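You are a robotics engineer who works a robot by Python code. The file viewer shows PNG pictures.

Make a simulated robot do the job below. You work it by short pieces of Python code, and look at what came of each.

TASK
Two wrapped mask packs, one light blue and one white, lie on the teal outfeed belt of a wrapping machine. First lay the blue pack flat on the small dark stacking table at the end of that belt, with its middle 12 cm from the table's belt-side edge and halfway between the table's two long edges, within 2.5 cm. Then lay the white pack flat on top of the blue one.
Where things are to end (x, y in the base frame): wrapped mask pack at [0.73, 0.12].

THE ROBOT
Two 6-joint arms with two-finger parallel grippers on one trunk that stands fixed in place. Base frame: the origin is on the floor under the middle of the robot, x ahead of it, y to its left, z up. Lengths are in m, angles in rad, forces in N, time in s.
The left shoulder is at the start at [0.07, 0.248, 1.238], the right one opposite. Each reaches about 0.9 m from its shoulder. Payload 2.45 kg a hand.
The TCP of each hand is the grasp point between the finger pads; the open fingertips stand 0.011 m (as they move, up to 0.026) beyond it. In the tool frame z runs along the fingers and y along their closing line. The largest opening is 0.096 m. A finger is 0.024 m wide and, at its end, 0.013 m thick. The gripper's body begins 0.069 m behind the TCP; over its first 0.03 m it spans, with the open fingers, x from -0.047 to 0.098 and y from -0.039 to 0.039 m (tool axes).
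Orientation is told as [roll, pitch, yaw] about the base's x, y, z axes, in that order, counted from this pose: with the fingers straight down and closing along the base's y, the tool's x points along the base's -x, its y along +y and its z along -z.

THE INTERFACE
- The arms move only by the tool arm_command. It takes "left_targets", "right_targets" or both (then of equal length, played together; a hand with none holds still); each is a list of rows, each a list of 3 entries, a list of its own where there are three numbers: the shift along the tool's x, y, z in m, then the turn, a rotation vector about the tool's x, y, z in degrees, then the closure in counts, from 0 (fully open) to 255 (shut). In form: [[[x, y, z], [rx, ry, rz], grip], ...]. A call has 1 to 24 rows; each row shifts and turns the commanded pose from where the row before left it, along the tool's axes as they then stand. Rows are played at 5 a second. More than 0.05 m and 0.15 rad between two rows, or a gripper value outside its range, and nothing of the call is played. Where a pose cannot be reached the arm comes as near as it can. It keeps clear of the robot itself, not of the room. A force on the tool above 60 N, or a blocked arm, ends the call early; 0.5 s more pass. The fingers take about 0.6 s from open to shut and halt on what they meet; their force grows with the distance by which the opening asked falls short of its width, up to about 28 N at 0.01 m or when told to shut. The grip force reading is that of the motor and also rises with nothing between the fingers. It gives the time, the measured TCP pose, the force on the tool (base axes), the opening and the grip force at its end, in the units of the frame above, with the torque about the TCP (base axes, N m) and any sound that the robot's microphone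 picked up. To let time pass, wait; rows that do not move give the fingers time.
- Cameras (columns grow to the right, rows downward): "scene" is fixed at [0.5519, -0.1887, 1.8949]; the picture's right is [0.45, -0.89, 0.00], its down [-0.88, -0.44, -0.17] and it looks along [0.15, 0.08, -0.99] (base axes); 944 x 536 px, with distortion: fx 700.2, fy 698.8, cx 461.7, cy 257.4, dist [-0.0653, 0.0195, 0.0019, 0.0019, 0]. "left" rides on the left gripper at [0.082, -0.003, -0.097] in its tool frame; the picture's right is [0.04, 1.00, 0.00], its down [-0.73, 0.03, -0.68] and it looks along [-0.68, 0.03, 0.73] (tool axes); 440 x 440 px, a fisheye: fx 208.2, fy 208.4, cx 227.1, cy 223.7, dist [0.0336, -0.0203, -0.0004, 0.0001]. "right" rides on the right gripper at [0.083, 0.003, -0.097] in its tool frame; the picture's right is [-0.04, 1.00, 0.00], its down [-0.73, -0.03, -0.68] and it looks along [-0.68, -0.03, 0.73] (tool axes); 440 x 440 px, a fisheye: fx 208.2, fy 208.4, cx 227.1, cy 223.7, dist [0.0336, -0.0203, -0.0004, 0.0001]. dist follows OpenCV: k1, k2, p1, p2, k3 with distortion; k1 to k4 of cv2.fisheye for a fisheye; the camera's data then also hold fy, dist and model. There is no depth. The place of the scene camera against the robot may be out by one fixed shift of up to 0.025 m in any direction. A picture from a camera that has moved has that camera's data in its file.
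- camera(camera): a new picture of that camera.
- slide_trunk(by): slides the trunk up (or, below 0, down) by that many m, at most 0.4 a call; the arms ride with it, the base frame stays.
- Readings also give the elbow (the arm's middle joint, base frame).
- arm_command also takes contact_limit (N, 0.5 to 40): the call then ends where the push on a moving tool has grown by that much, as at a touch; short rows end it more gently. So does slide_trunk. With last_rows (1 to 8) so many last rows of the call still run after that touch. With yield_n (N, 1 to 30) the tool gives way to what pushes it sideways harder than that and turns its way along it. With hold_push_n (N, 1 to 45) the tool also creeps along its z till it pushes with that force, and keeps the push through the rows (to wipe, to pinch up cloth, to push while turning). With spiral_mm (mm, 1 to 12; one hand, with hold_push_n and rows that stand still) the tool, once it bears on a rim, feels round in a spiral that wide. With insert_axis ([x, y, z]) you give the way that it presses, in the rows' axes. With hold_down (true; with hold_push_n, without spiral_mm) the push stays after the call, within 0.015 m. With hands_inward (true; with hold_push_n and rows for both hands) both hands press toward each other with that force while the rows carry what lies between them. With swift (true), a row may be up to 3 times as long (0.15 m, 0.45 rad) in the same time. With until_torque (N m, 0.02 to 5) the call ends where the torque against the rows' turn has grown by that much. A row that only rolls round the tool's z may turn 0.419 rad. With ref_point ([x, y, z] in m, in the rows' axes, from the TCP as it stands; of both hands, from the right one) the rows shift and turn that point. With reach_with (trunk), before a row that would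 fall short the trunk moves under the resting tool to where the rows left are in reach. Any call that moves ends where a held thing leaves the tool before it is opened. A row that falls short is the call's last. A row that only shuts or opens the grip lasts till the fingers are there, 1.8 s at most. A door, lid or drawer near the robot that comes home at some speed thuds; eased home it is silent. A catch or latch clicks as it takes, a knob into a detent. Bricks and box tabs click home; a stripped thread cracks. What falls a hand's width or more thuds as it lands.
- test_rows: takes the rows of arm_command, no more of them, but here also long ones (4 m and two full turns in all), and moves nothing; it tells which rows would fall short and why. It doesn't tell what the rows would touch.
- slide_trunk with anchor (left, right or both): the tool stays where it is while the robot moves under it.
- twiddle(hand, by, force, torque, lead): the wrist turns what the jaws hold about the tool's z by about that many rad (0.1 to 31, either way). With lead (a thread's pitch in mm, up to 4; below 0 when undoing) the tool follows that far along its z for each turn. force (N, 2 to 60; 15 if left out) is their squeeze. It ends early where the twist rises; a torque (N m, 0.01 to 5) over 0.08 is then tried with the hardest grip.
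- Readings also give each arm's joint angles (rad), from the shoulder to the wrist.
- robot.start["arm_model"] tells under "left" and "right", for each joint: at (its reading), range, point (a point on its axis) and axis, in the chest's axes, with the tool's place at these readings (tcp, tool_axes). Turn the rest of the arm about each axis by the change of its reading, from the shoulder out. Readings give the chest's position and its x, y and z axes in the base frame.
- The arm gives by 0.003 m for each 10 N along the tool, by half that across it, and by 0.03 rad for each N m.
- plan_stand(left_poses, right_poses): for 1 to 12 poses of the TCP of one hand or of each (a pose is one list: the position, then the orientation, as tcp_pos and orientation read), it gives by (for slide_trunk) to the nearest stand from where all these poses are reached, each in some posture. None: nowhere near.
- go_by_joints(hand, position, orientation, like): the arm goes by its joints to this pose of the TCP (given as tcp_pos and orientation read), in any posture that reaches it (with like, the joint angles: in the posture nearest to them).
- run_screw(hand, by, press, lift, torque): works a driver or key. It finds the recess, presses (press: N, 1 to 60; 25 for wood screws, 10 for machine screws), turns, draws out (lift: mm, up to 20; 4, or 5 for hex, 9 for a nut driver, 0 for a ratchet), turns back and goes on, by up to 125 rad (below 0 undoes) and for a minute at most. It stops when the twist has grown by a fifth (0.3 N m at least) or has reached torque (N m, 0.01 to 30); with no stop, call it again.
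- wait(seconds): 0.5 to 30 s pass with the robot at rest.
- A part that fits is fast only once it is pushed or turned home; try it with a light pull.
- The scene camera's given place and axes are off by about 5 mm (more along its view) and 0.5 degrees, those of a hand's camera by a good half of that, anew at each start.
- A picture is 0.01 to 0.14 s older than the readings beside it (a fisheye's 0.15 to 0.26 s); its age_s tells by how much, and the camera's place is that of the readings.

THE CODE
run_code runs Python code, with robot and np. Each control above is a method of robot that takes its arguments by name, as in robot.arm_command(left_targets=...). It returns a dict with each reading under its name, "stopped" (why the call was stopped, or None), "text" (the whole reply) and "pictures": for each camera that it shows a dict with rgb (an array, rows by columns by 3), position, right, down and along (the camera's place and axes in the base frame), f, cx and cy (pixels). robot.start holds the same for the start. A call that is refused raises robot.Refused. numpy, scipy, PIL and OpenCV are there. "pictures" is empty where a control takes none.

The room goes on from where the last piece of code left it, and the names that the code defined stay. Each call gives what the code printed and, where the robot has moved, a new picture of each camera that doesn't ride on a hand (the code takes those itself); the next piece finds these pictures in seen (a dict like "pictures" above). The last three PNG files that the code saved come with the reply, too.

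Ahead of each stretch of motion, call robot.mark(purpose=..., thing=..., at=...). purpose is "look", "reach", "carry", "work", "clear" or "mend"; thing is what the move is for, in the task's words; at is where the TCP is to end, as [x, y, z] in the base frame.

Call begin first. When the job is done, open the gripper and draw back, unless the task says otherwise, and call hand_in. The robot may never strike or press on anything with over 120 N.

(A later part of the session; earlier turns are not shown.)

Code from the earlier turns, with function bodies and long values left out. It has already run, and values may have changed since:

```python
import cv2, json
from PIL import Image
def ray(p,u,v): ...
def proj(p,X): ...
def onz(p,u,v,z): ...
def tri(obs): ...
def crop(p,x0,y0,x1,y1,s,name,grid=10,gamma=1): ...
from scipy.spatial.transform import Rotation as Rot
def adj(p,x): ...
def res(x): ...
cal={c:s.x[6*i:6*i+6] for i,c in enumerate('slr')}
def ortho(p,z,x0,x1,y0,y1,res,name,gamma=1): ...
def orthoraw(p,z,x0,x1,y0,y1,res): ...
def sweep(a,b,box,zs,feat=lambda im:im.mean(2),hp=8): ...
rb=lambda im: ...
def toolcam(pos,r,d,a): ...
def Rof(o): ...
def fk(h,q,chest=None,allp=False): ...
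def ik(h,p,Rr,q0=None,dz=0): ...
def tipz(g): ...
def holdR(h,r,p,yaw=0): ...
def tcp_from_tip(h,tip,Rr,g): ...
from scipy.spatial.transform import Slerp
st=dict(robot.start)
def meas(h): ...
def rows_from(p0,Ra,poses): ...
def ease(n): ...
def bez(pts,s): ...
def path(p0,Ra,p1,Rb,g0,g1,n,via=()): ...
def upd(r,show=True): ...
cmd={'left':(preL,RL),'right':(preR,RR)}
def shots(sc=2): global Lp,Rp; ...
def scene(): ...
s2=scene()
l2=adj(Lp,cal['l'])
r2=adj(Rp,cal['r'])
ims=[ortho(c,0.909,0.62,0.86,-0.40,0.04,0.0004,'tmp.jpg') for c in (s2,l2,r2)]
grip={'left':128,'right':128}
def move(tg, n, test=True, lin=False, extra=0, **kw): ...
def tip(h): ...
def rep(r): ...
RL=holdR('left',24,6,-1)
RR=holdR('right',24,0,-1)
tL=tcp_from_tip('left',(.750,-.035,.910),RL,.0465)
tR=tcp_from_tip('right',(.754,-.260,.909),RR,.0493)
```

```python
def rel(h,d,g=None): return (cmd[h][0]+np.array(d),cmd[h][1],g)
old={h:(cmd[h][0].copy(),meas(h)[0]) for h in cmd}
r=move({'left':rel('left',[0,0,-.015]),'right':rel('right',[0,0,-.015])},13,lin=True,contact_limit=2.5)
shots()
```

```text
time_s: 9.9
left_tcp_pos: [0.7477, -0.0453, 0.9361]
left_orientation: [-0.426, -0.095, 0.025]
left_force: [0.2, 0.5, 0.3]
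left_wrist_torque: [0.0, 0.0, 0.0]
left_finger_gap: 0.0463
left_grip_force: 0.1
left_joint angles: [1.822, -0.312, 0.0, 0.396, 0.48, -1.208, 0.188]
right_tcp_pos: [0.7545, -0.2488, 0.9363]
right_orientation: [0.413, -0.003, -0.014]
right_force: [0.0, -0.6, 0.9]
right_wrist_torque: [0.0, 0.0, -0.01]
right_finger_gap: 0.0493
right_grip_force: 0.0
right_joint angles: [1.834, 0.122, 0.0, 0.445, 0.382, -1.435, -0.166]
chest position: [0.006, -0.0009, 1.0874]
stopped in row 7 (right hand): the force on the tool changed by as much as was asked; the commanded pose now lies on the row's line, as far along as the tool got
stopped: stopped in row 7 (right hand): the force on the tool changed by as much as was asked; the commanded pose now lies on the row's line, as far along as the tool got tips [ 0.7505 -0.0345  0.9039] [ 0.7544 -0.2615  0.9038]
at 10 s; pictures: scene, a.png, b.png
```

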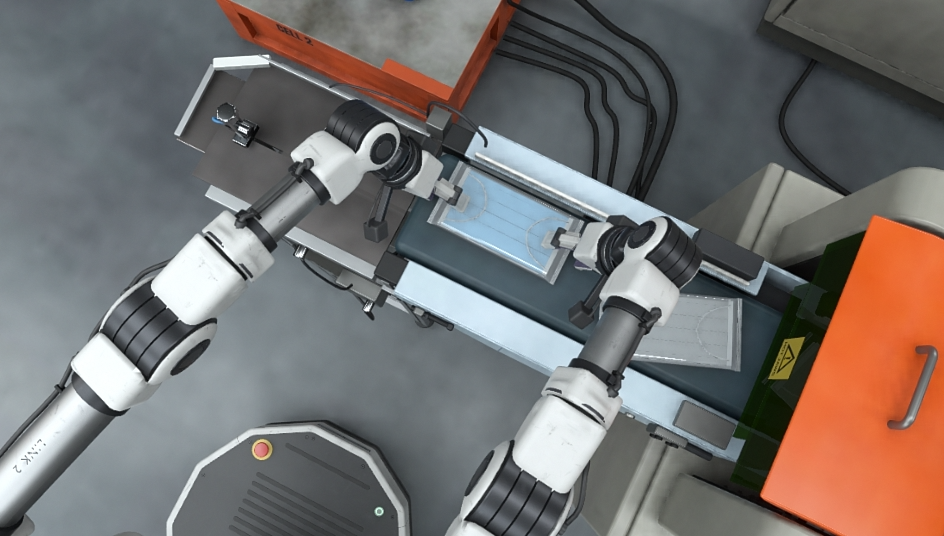

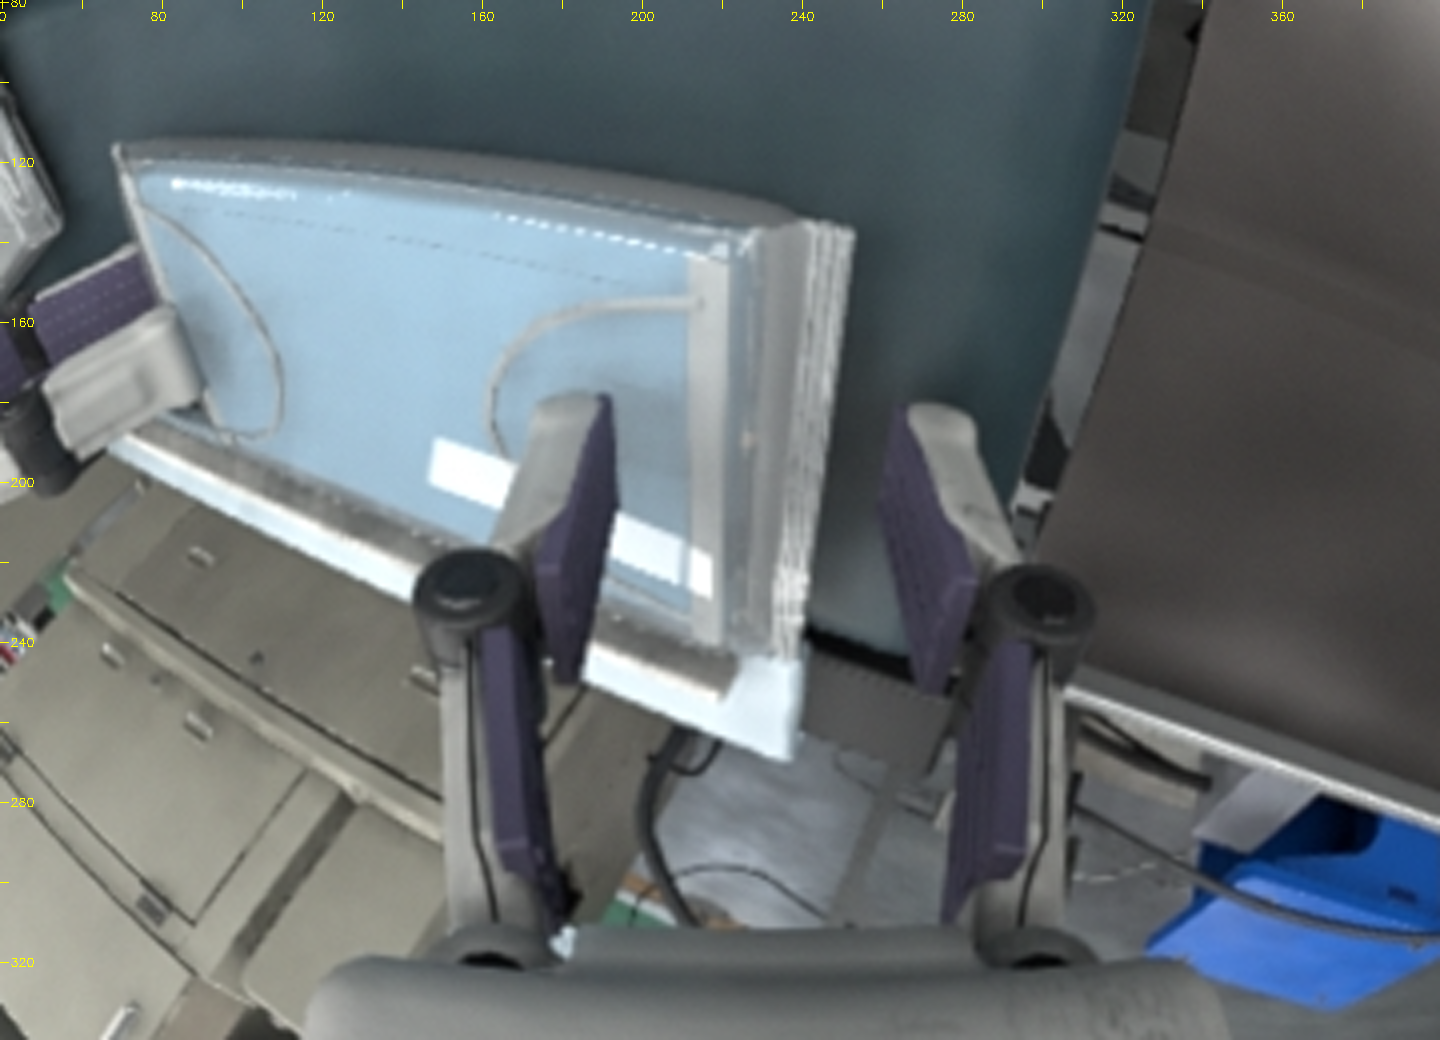

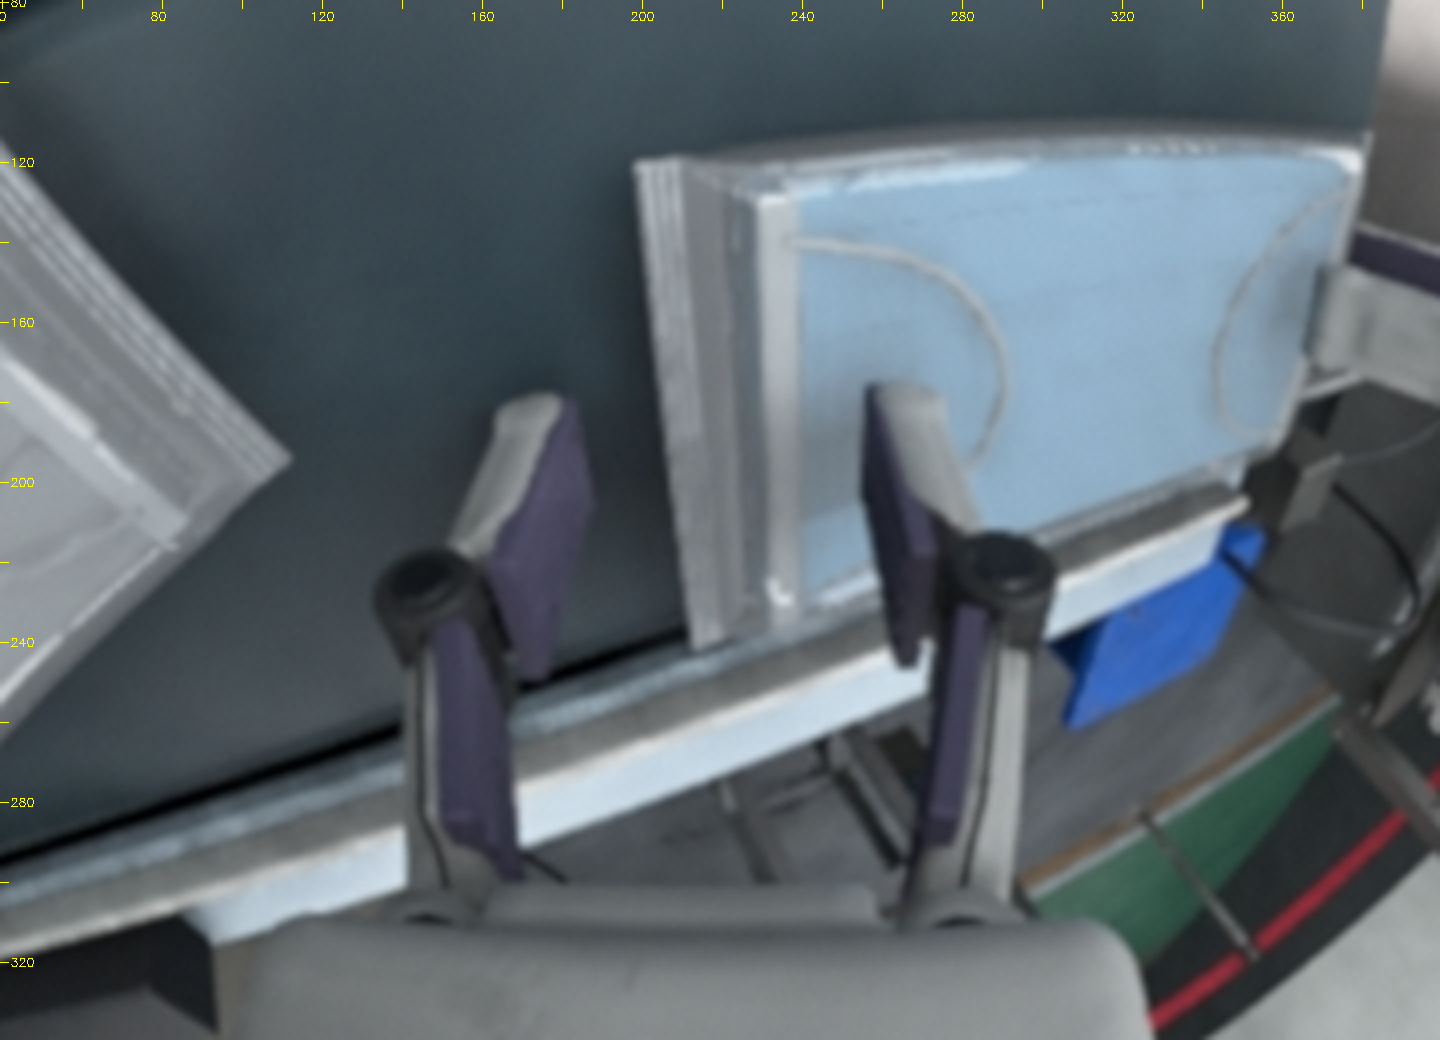

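```python
r=move({'left':rel('left',[0,0,-.005])},6,lin=True,contact_limit=2.5)
```

```text
time_s: 11.0
left_tcp_pos: [0.7478, -0.0455, 0.9361]
left_orientation: [-0.426, -0.095, 0.024]
left_force: [0.4, 0.5, 0.5]
left_wrist_torque: [0.04, 0.03, 0.01]
left_finger_gap: 0.0463
left_grip_force: 0.0
left_joint angles: [1.819, -0.314, 0.0, 0.391, 0.478, -1.21, 0.19]
right_tcp_pos: [0.7546, -0.2488, 0.9364]
right_orientation: [0.413, -0.003, -0.014]
right_force: [-1.0, -0.1, 0.6]
right_wrist_torque: [-0.01, 0.04, 0.01]
right_finger_gap: 0.0493
right_grip_force: 0.0
right_joint angles: [1.836, 0.122, 0.0, 0.445, 0.384, -1.435, -0.168]
chest position: [0.0061, -0.0008, 1.0874]
stopped in row 3 (left hand): the force on the tool changed by as much as was asked; the commanded pose now lies on the row's line, as far along as the tool got
stopped: stopped in row 3 (left hand): the force on the tool changed by as much as was asked; the commanded pose now lies on the row's line, as far along as the tool got tips [ 0.7506 -0.0347  0.9039] [ 0.7545 -0.2615  0.9039]
at 11 s; pictures: scene
```

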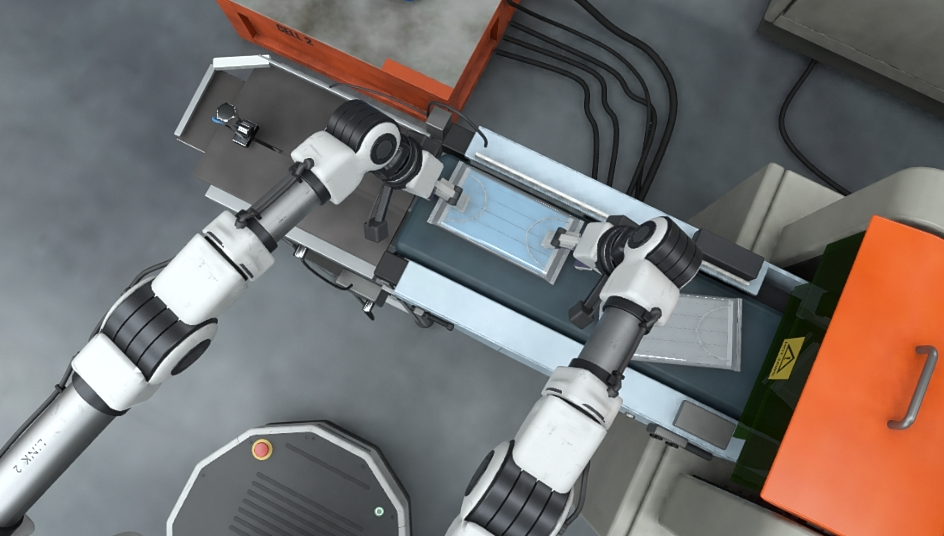

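```python
def steps(d,**kw):
    a={}
    for h,ds in d.items():
        Rr=cmd[h][1]; a[h+'_targets']=[[[float(x) for x in Rr.T@np.array(s,float)],[0,0,0],int(grip[h])] for s in ds]
    if kw.pop('test',True):
        t=robot.test_rows(**a)['text']
        if 'every row is in reach' not in t: print('NOT RUN',t); return None
    r=robot.arm_command(**a,**kw); upd(r,False)
    for h in d: cmd[h]=(meas(h)[0],cmd[h][1])
    rep(r); return r
r=steps({'left':[[0,0,.001]]+[[0,-.001,0]]*11,'right':[[0,0,.001]]+[[0,.003,0]]*4+[[0,.001,0]]*7},contact_limit=3)
shots()
```

```text
time_s: 14.6
left_tcp_pos: [0.7486, -0.0561, 0.9377]
left_orientation: [-0.426, -0.095, 0.024]
left_force: [0.0, -0.1, 0.4]
left_wrist_torque: [0.0, -0.02, 0.0]
left_finger_gap: 0.0469
left_grip_force: 0.3
left_joint angles: [1.714, -0.323, 0.0, 0.166, 0.426, -1.314, 0.265]
right_tcp_pos: [0.7549, -0.229, 0.9374]
right_orientation: [0.413, -0.003, -0.014]
right_force: [0.2, -1.0, 0.8]
right_wrist_torque: [0.03, 0.02, 0.01]
right_finger_gap: 0.0493
right_grip_force: 0.1
right_joint angles: [1.873, 0.094, 0.0, 0.527, 0.391, -1.384, -0.159]
chest position: [0.0061, -0.0008, 1.0876]
stopped: None tips [ 0.7514 -0.045   0.9054] [ 0.7548 -0.2417  0.9049]
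at 15 s; pictures: scene, a.png, b.png
```

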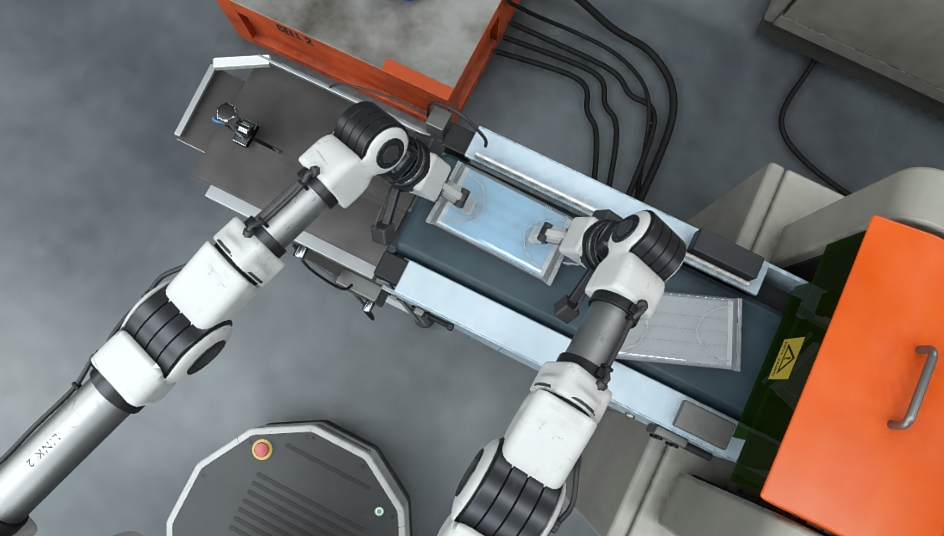

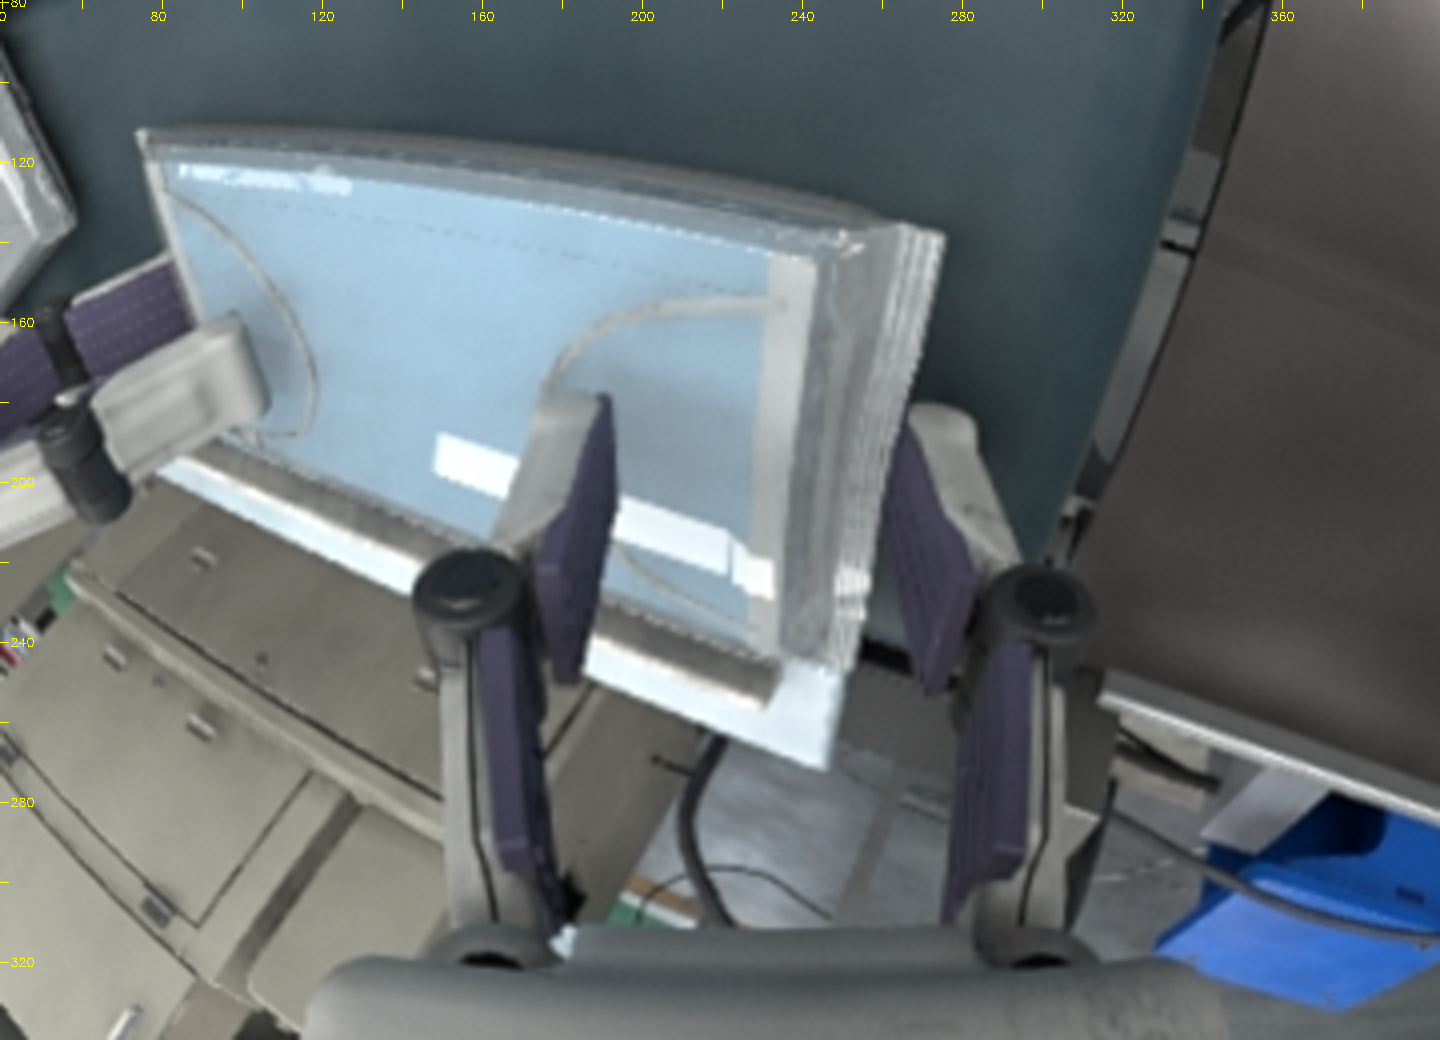

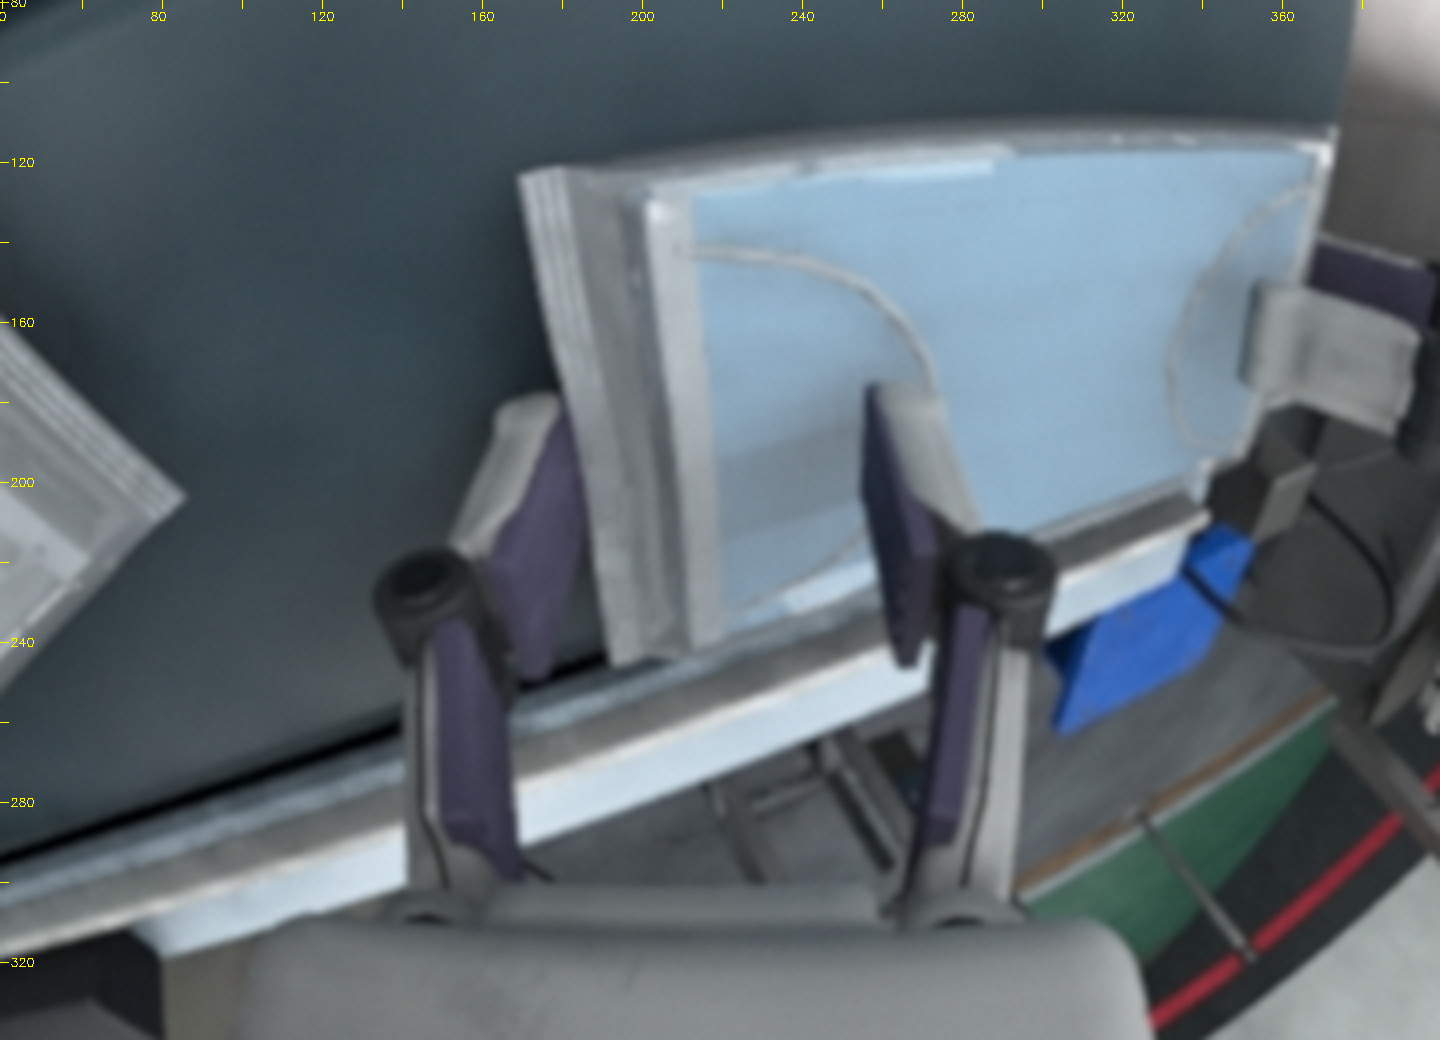

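```python
r=steps({'right':[[0,.001,0]]*7+[[0,0,0]]*3},contact_limit=3.5)
shots()
```

```text
time_s: 16.7
left_tcp_pos: [0.7487, -0.0561, 0.9376]
left_orientation: [-0.426, -0.095, 0.024]
left_force: [-0.5, 1.0, 0.4]
left_mean force: [0.13, 0.66, 0.14]
left_wrist_torque: [0.05, 0.01, 0.03]
left_finger_gap: 0.0469
left_grip_force: 0.8
left_joint angles: [1.714, -0.323, 0.0, 0.166, 0.426, -1.314, 0.265]
right_tcp_pos: [0.7534, -0.2226, 0.9377]
right_orientation: [0.413, -0.003, -0.014]
right_force: [0.1, -0.4, -0.8]
right_mean force: [0.19, -0.39, 0.04]
right_wrist_torque: [-0.05, 0.01, 0.0]
right_finger_gap: 0.0493
right_grip_force: 0.0
right_joint angles: [1.88, 0.086, 0.0, 0.539, 0.394, -1.375, -0.154]
chest position: [0.0063, -0.0008, 1.0876]
stopped: None tips [ 0.7515 -0.045   0.9053] [ 0.7533 -0.2353  0.9052]
at 17 s; pictures: scene, a.png, b.png
```

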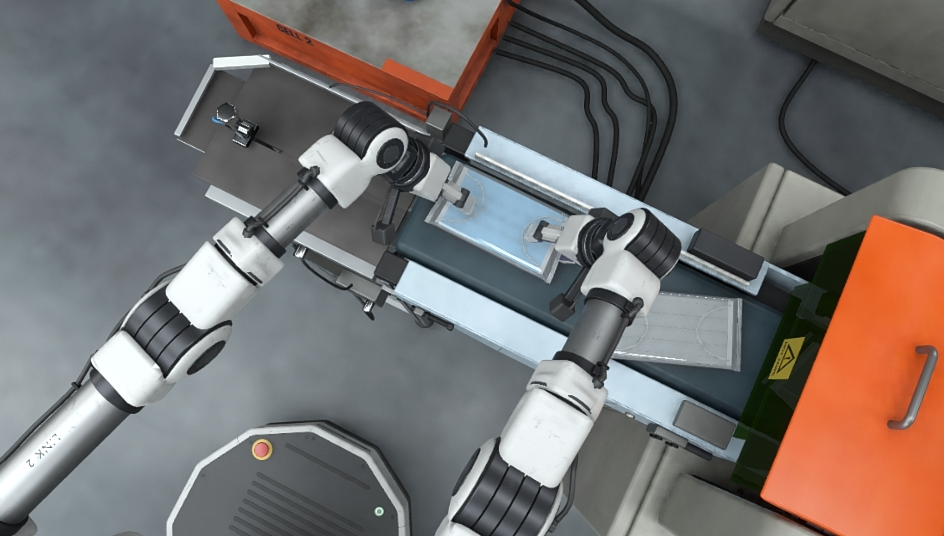

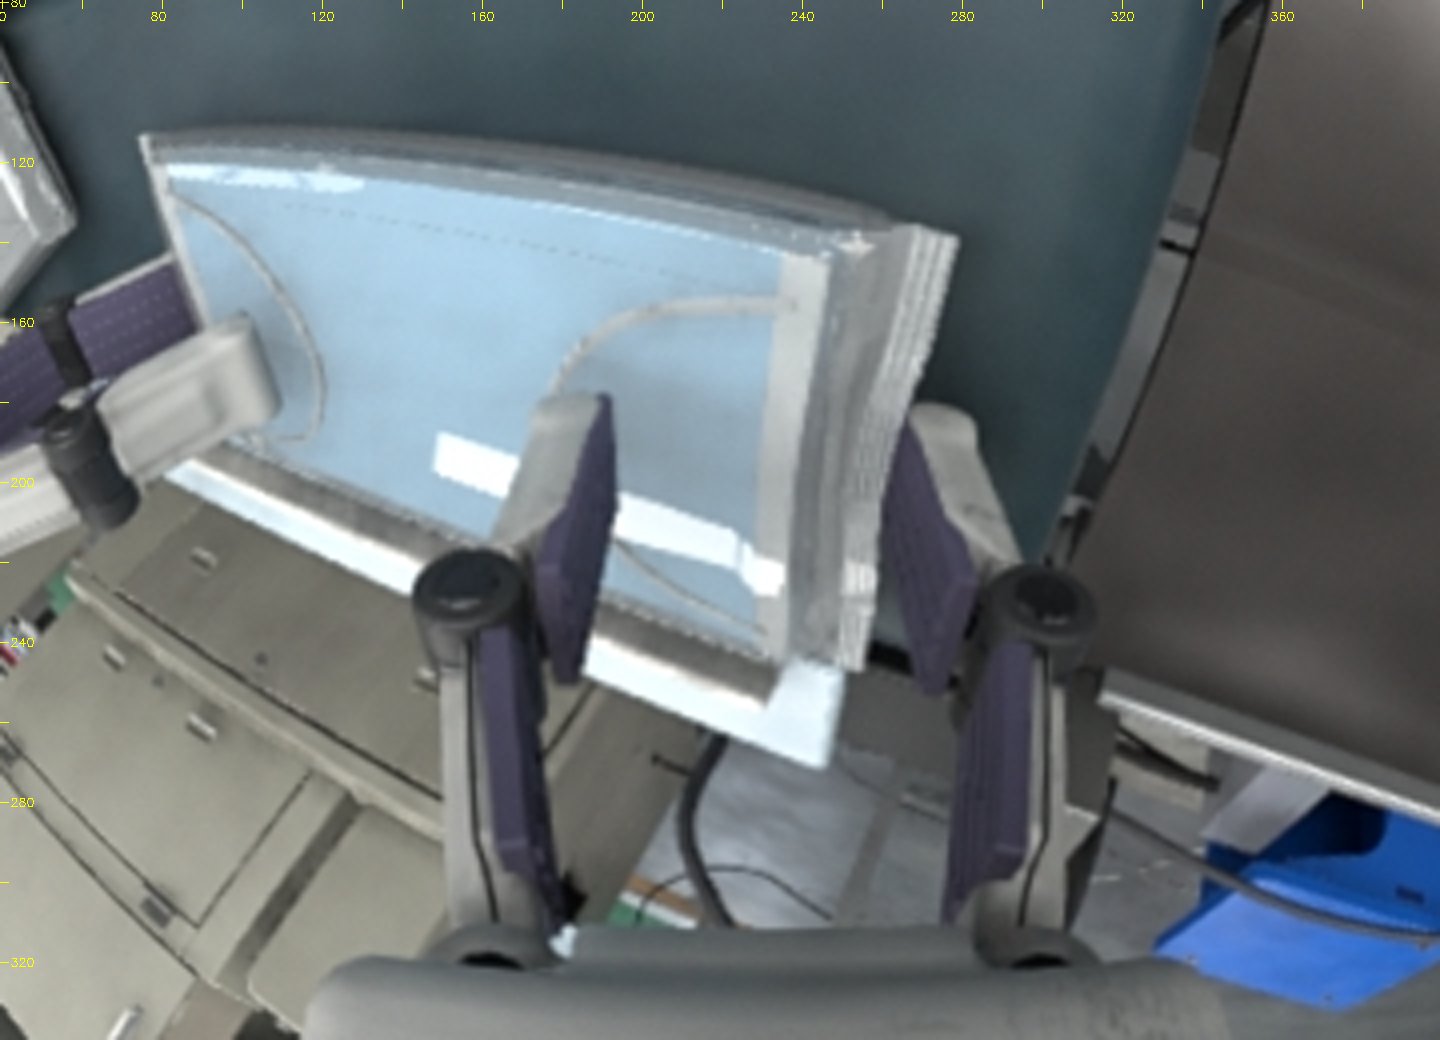

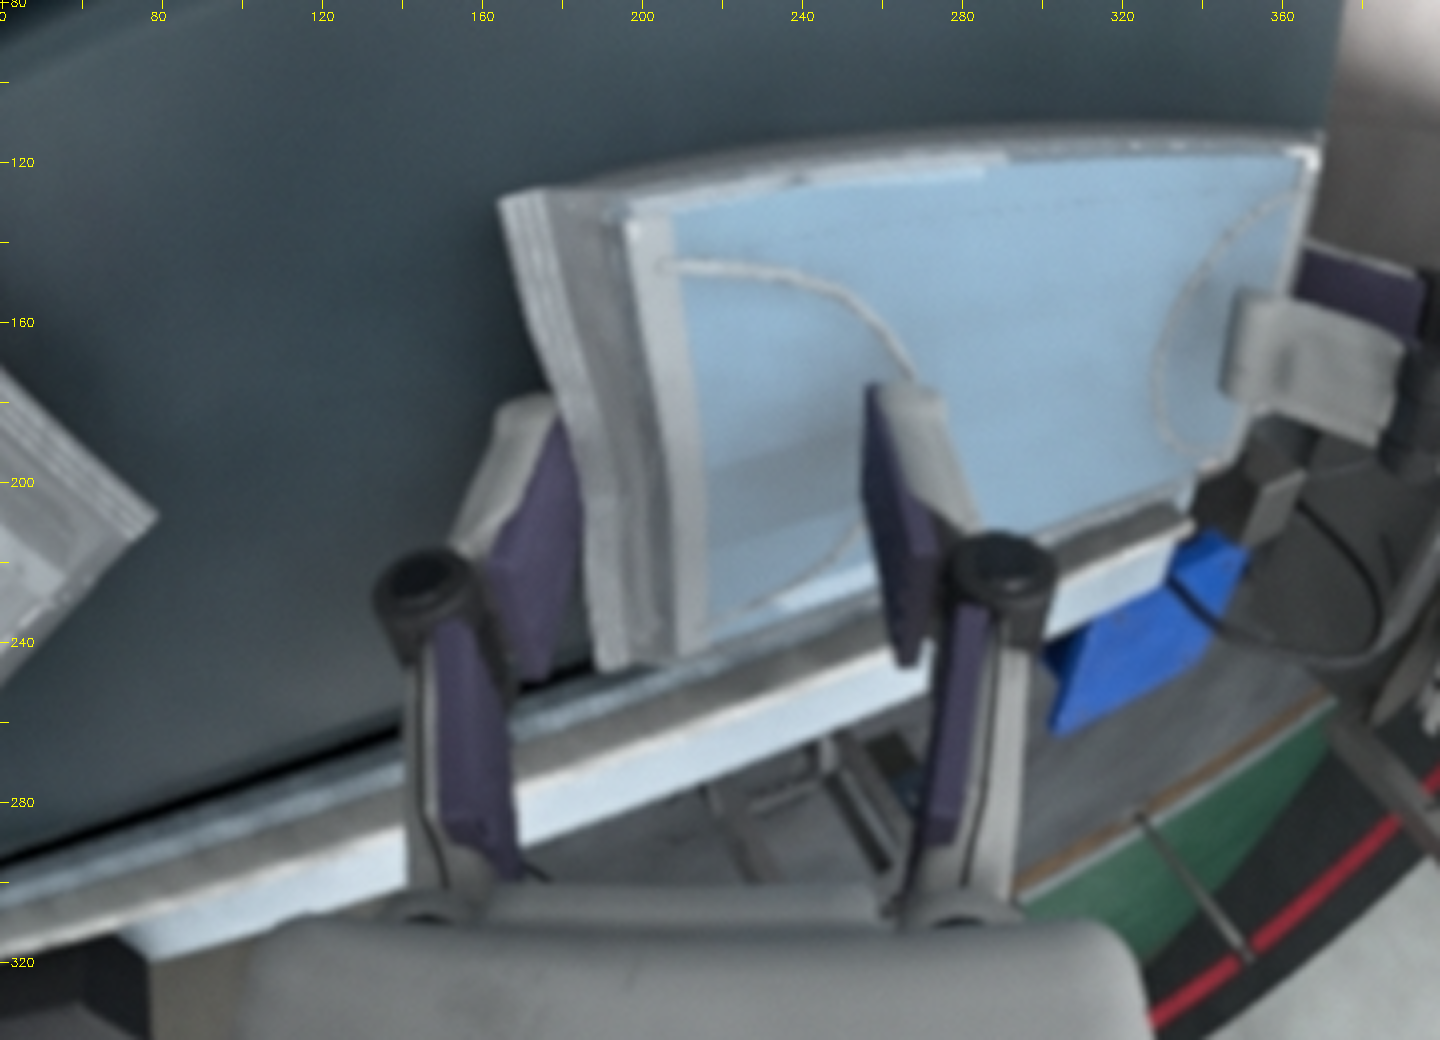

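```python
robot.mark(purpose='carry',thing='light blue mask pack',at=[0.728,0.036,0.902])
d=[[0,0,.002],[0,0,.003],[-.001,.001,.004],[-.001,.001,.004],[-.001,.001,.002]]+[[0,0,0]]*3
r=steps({'left':d,'right':d})
shots()
```

```text
time_s: 19.2
left_tcp_pos: [0.7421, -0.0536, 0.9524]
left_orientation: [-0.426, -0.095, 0.024]
left_force: [-0.1, 0.8, -0.3]
left_mean force: [-0.08, 0.55, -0.43]
left_wrist_torque: [0.02, 0.0, 0.03]
left_finger_gap: 0.0469
left_grip_force: 0.2
left_joint angles: [1.881, -0.326, 0.0, 0.468, 0.503, -1.192, 0.185]
right_tcp_pos: [0.7501, -0.2201, 0.9508]
right_orientation: [0.413, -0.003, -0.014]
right_force: [1.1, -0.4, 0.2]
right_mean force: [0.01, -0.57, 0.01]
right_wrist_torque: [-0.01, 0.02, 0.03]
right_finger_gap: 0.0493
right_grip_force: 0.1
right_joint angles: [1.918, 0.082, 0.0, 0.578, 0.393, -1.374, -0.15]
chest position: [0.0061, -0.0008, 1.087]
stopped: None tips [ 0.7449 -0.0425  0.9201] [ 0.75   -0.2328  0.9183]
at 19 s; pictures: scene, a.png, b.png
```

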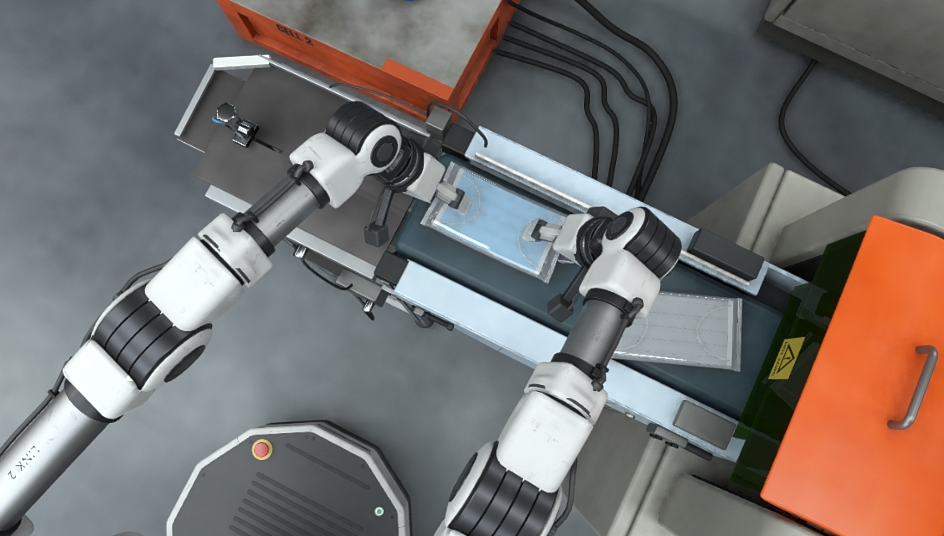

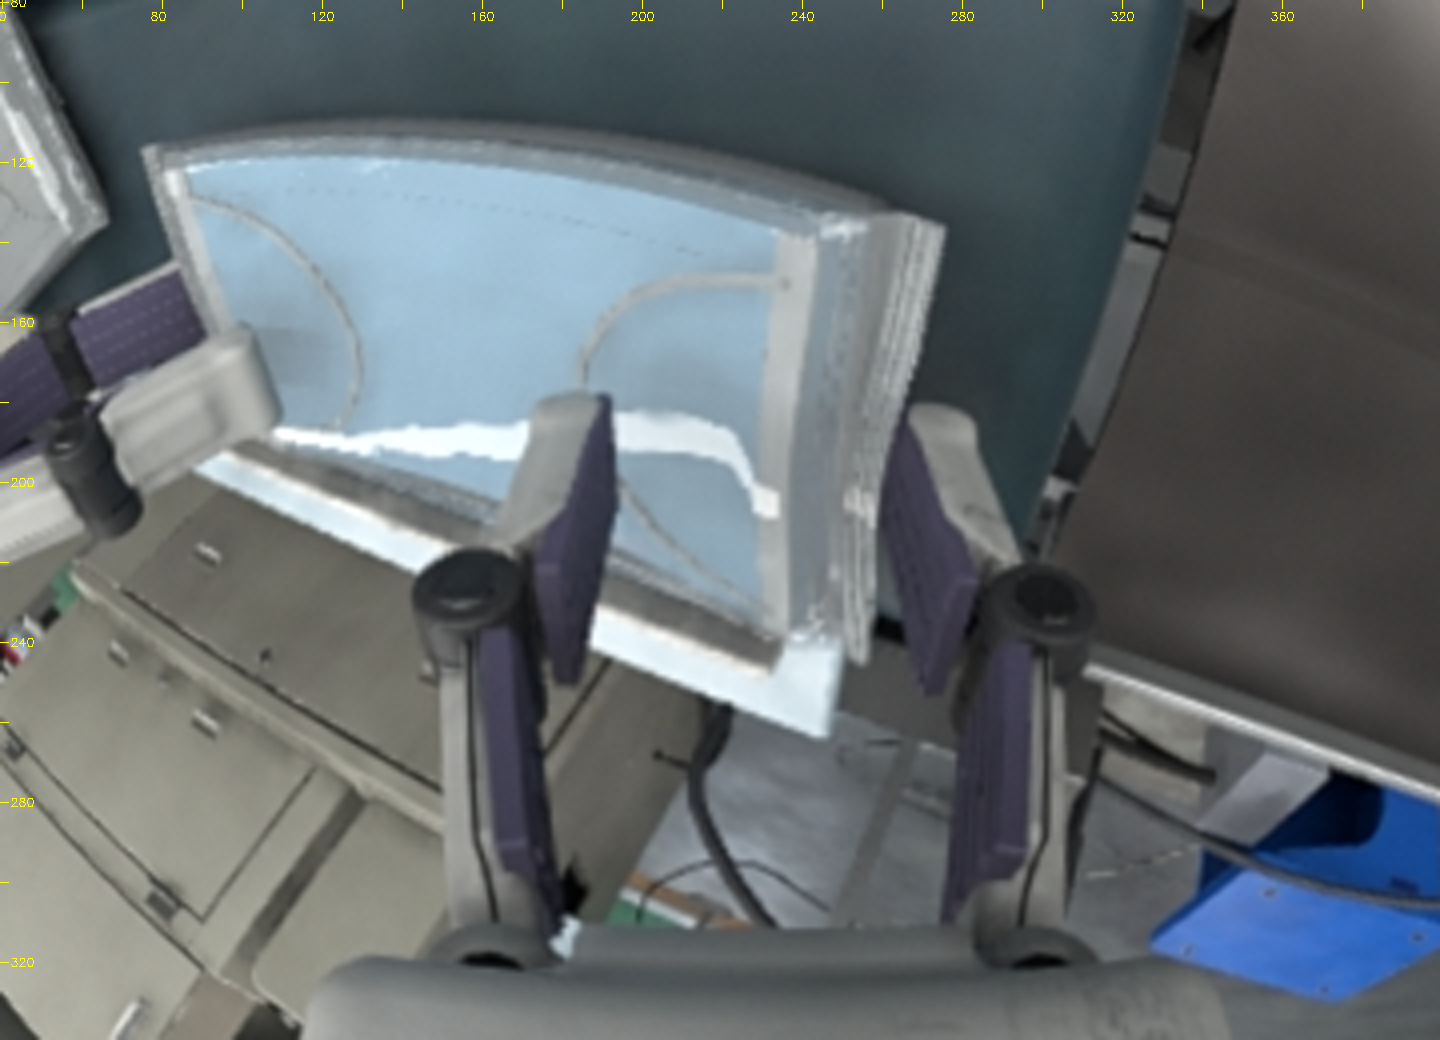

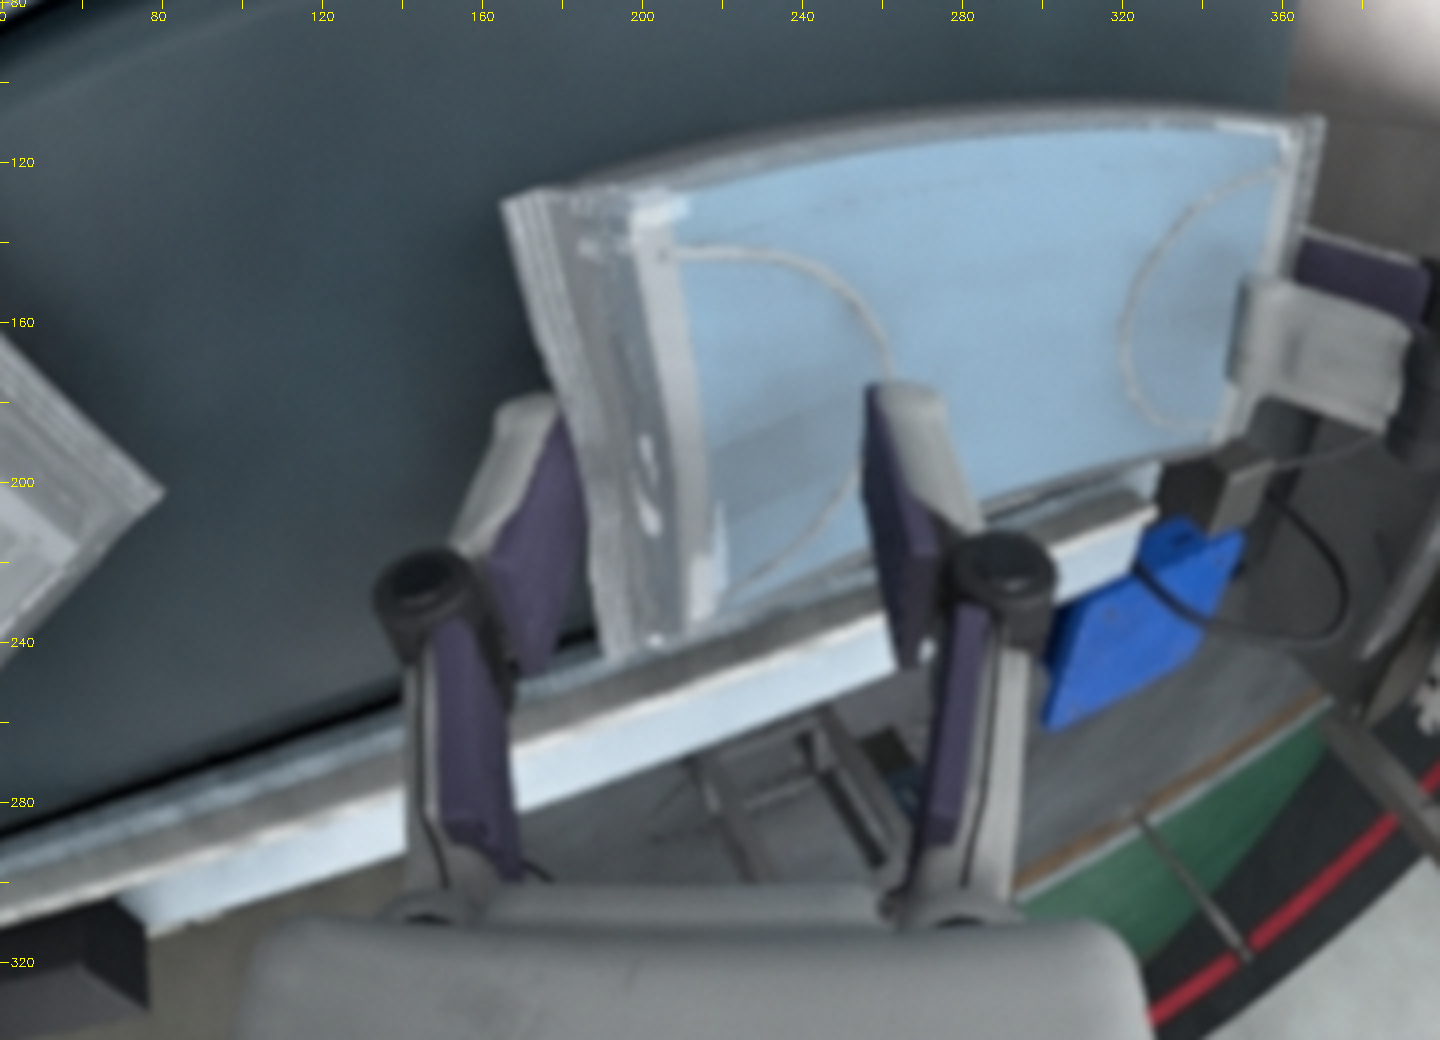

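```python
def sideview(p,x,y0,y1,z0,z1,res):
    ys=np.arange(y1,y0,-res); zs=np.arange(z1,z0,-res); Y,Z=np.meshgrid(ys,zs)
    uv=proj(p,np.c_[np.full(Y.size,x),Y.ravel(),Z.ravel()]).astype(np.float32)
    im=cv2.remap(p['rgb'],uv[:,0].reshape(Y.shape),uv[:,1].reshape(Y.shape),cv2.INTER_CUBIC)
    for z in np.arange(np.ceil(z0/.01)*.01,z1,.01):
        r=int((z1-z)/res); cv2.putText(im,f'{z:.2f}',(2,r+4),0,.45,(255,255,0),1)
        for y in np.arange(np.ceil(y0/.02)*.02,y1,.02):
            c=int((y1-y)/res); cv2.drawMarker(im,(c,r),(255,0,0),cv2.MARKER_CROSS,5,1); cv2.putText(im,f'{y:.2f}',(c-15,12),0,.4,(255,255,0),1)
    return im
l3=adj(Lp,cal['l']); r3=adj(Rp,cal['r']); s3=scene()
Image.fromarray(np.vstack([sideview(l3,.697,-.28,0,.88,.96,.0002),sideview(r3,.697,-.28,0,.88,.96,.0002)])).save('a.png')
ortho(s3,0.92,0.66,0.84,-0.30,0.0,0.00025,'b.png');
```

```text
at 19 s; pictures: a.png, b.png
```

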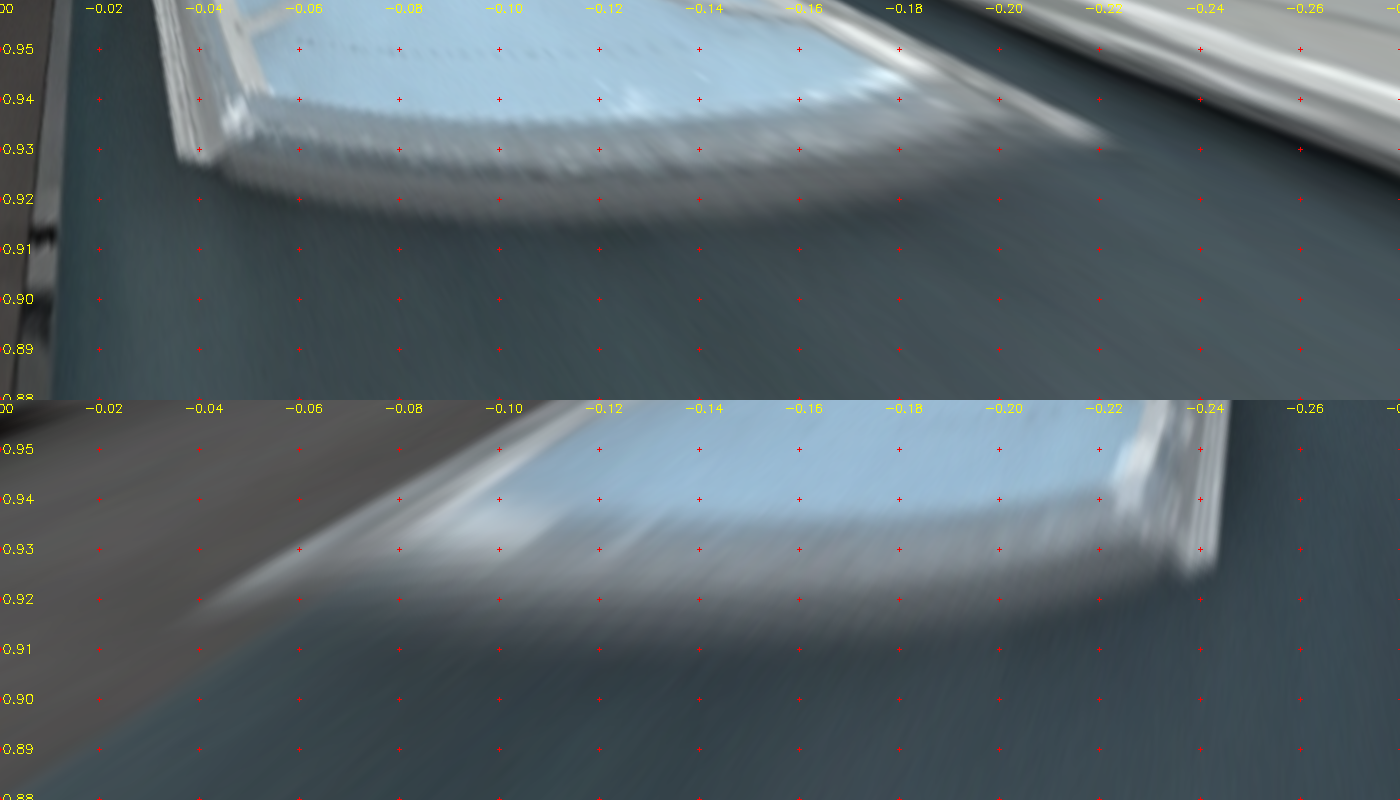

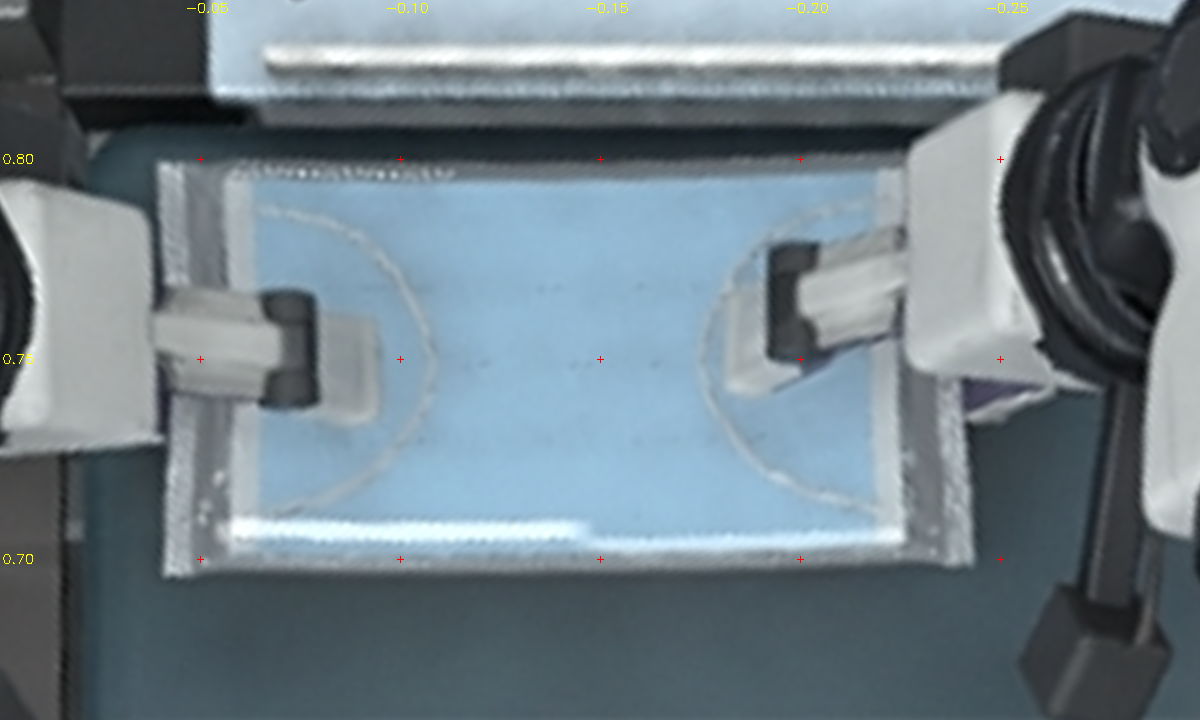

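```python
w=np.diff(np.r_[0,ease(6)])
dl=[list(np.array([-.002,.003,.021])*k) for k in w]+[[0,0,0]]*3
dr=[list(np.array([-.005,.006,.023])*k) for k in w]+[[0,0,0]]*3
r=steps({'left':dl,'right':dr})
shots()
l3=adj(Lp,cal['l']); r3=adj(Rp,cal['r'])
Image.fromarray(np.vstack([sideview(l3,.694,-.28,0,.89,.97,.0002),sideview(r3,.694,-.28,0,.89,.97,.0002)])).save('c.png')
```

```text
time_s: 21.9
left_tcp_pos: [0.741, -0.0492, 0.9745]
left_orientation: [-0.426, -0.095, 0.025]
left_force: [-0.6, 0.0, -0.4]
left_mean force: [-0.1, 0.38, -0.11]
left_wrist_torque: [0.0, 0.01, 0.04]
left_finger_gap: 0.0469
left_grip_force: 0.1
left_joint angles: [1.915, -0.323, 0.0, 0.468, 0.508, -1.225, 0.194]
right_tcp_pos: [0.7454, -0.2121, 0.9729]
right_orientation: [0.413, -0.003, -0.014]
right_force: [0.4, -0.8, -0.8]
right_mean force: [-0.01, -0.42, -0.06]
right_wrist_torque: [0.02, 0.01, 0.04]
right_finger_gap: 0.0493
right_grip_force: 0.2
right_joint angles: [1.974, 0.072, 0.0, 0.627, 0.393, -1.375, -0.136]
chest position: [0.0062, -0.0008, 1.087]
stopped: None tips [ 0.7438 -0.0381  0.9422] [ 0.7453 -0.2248  0.9404]
at 22 s; pictures: scene, a.png, b.png, c.png
```

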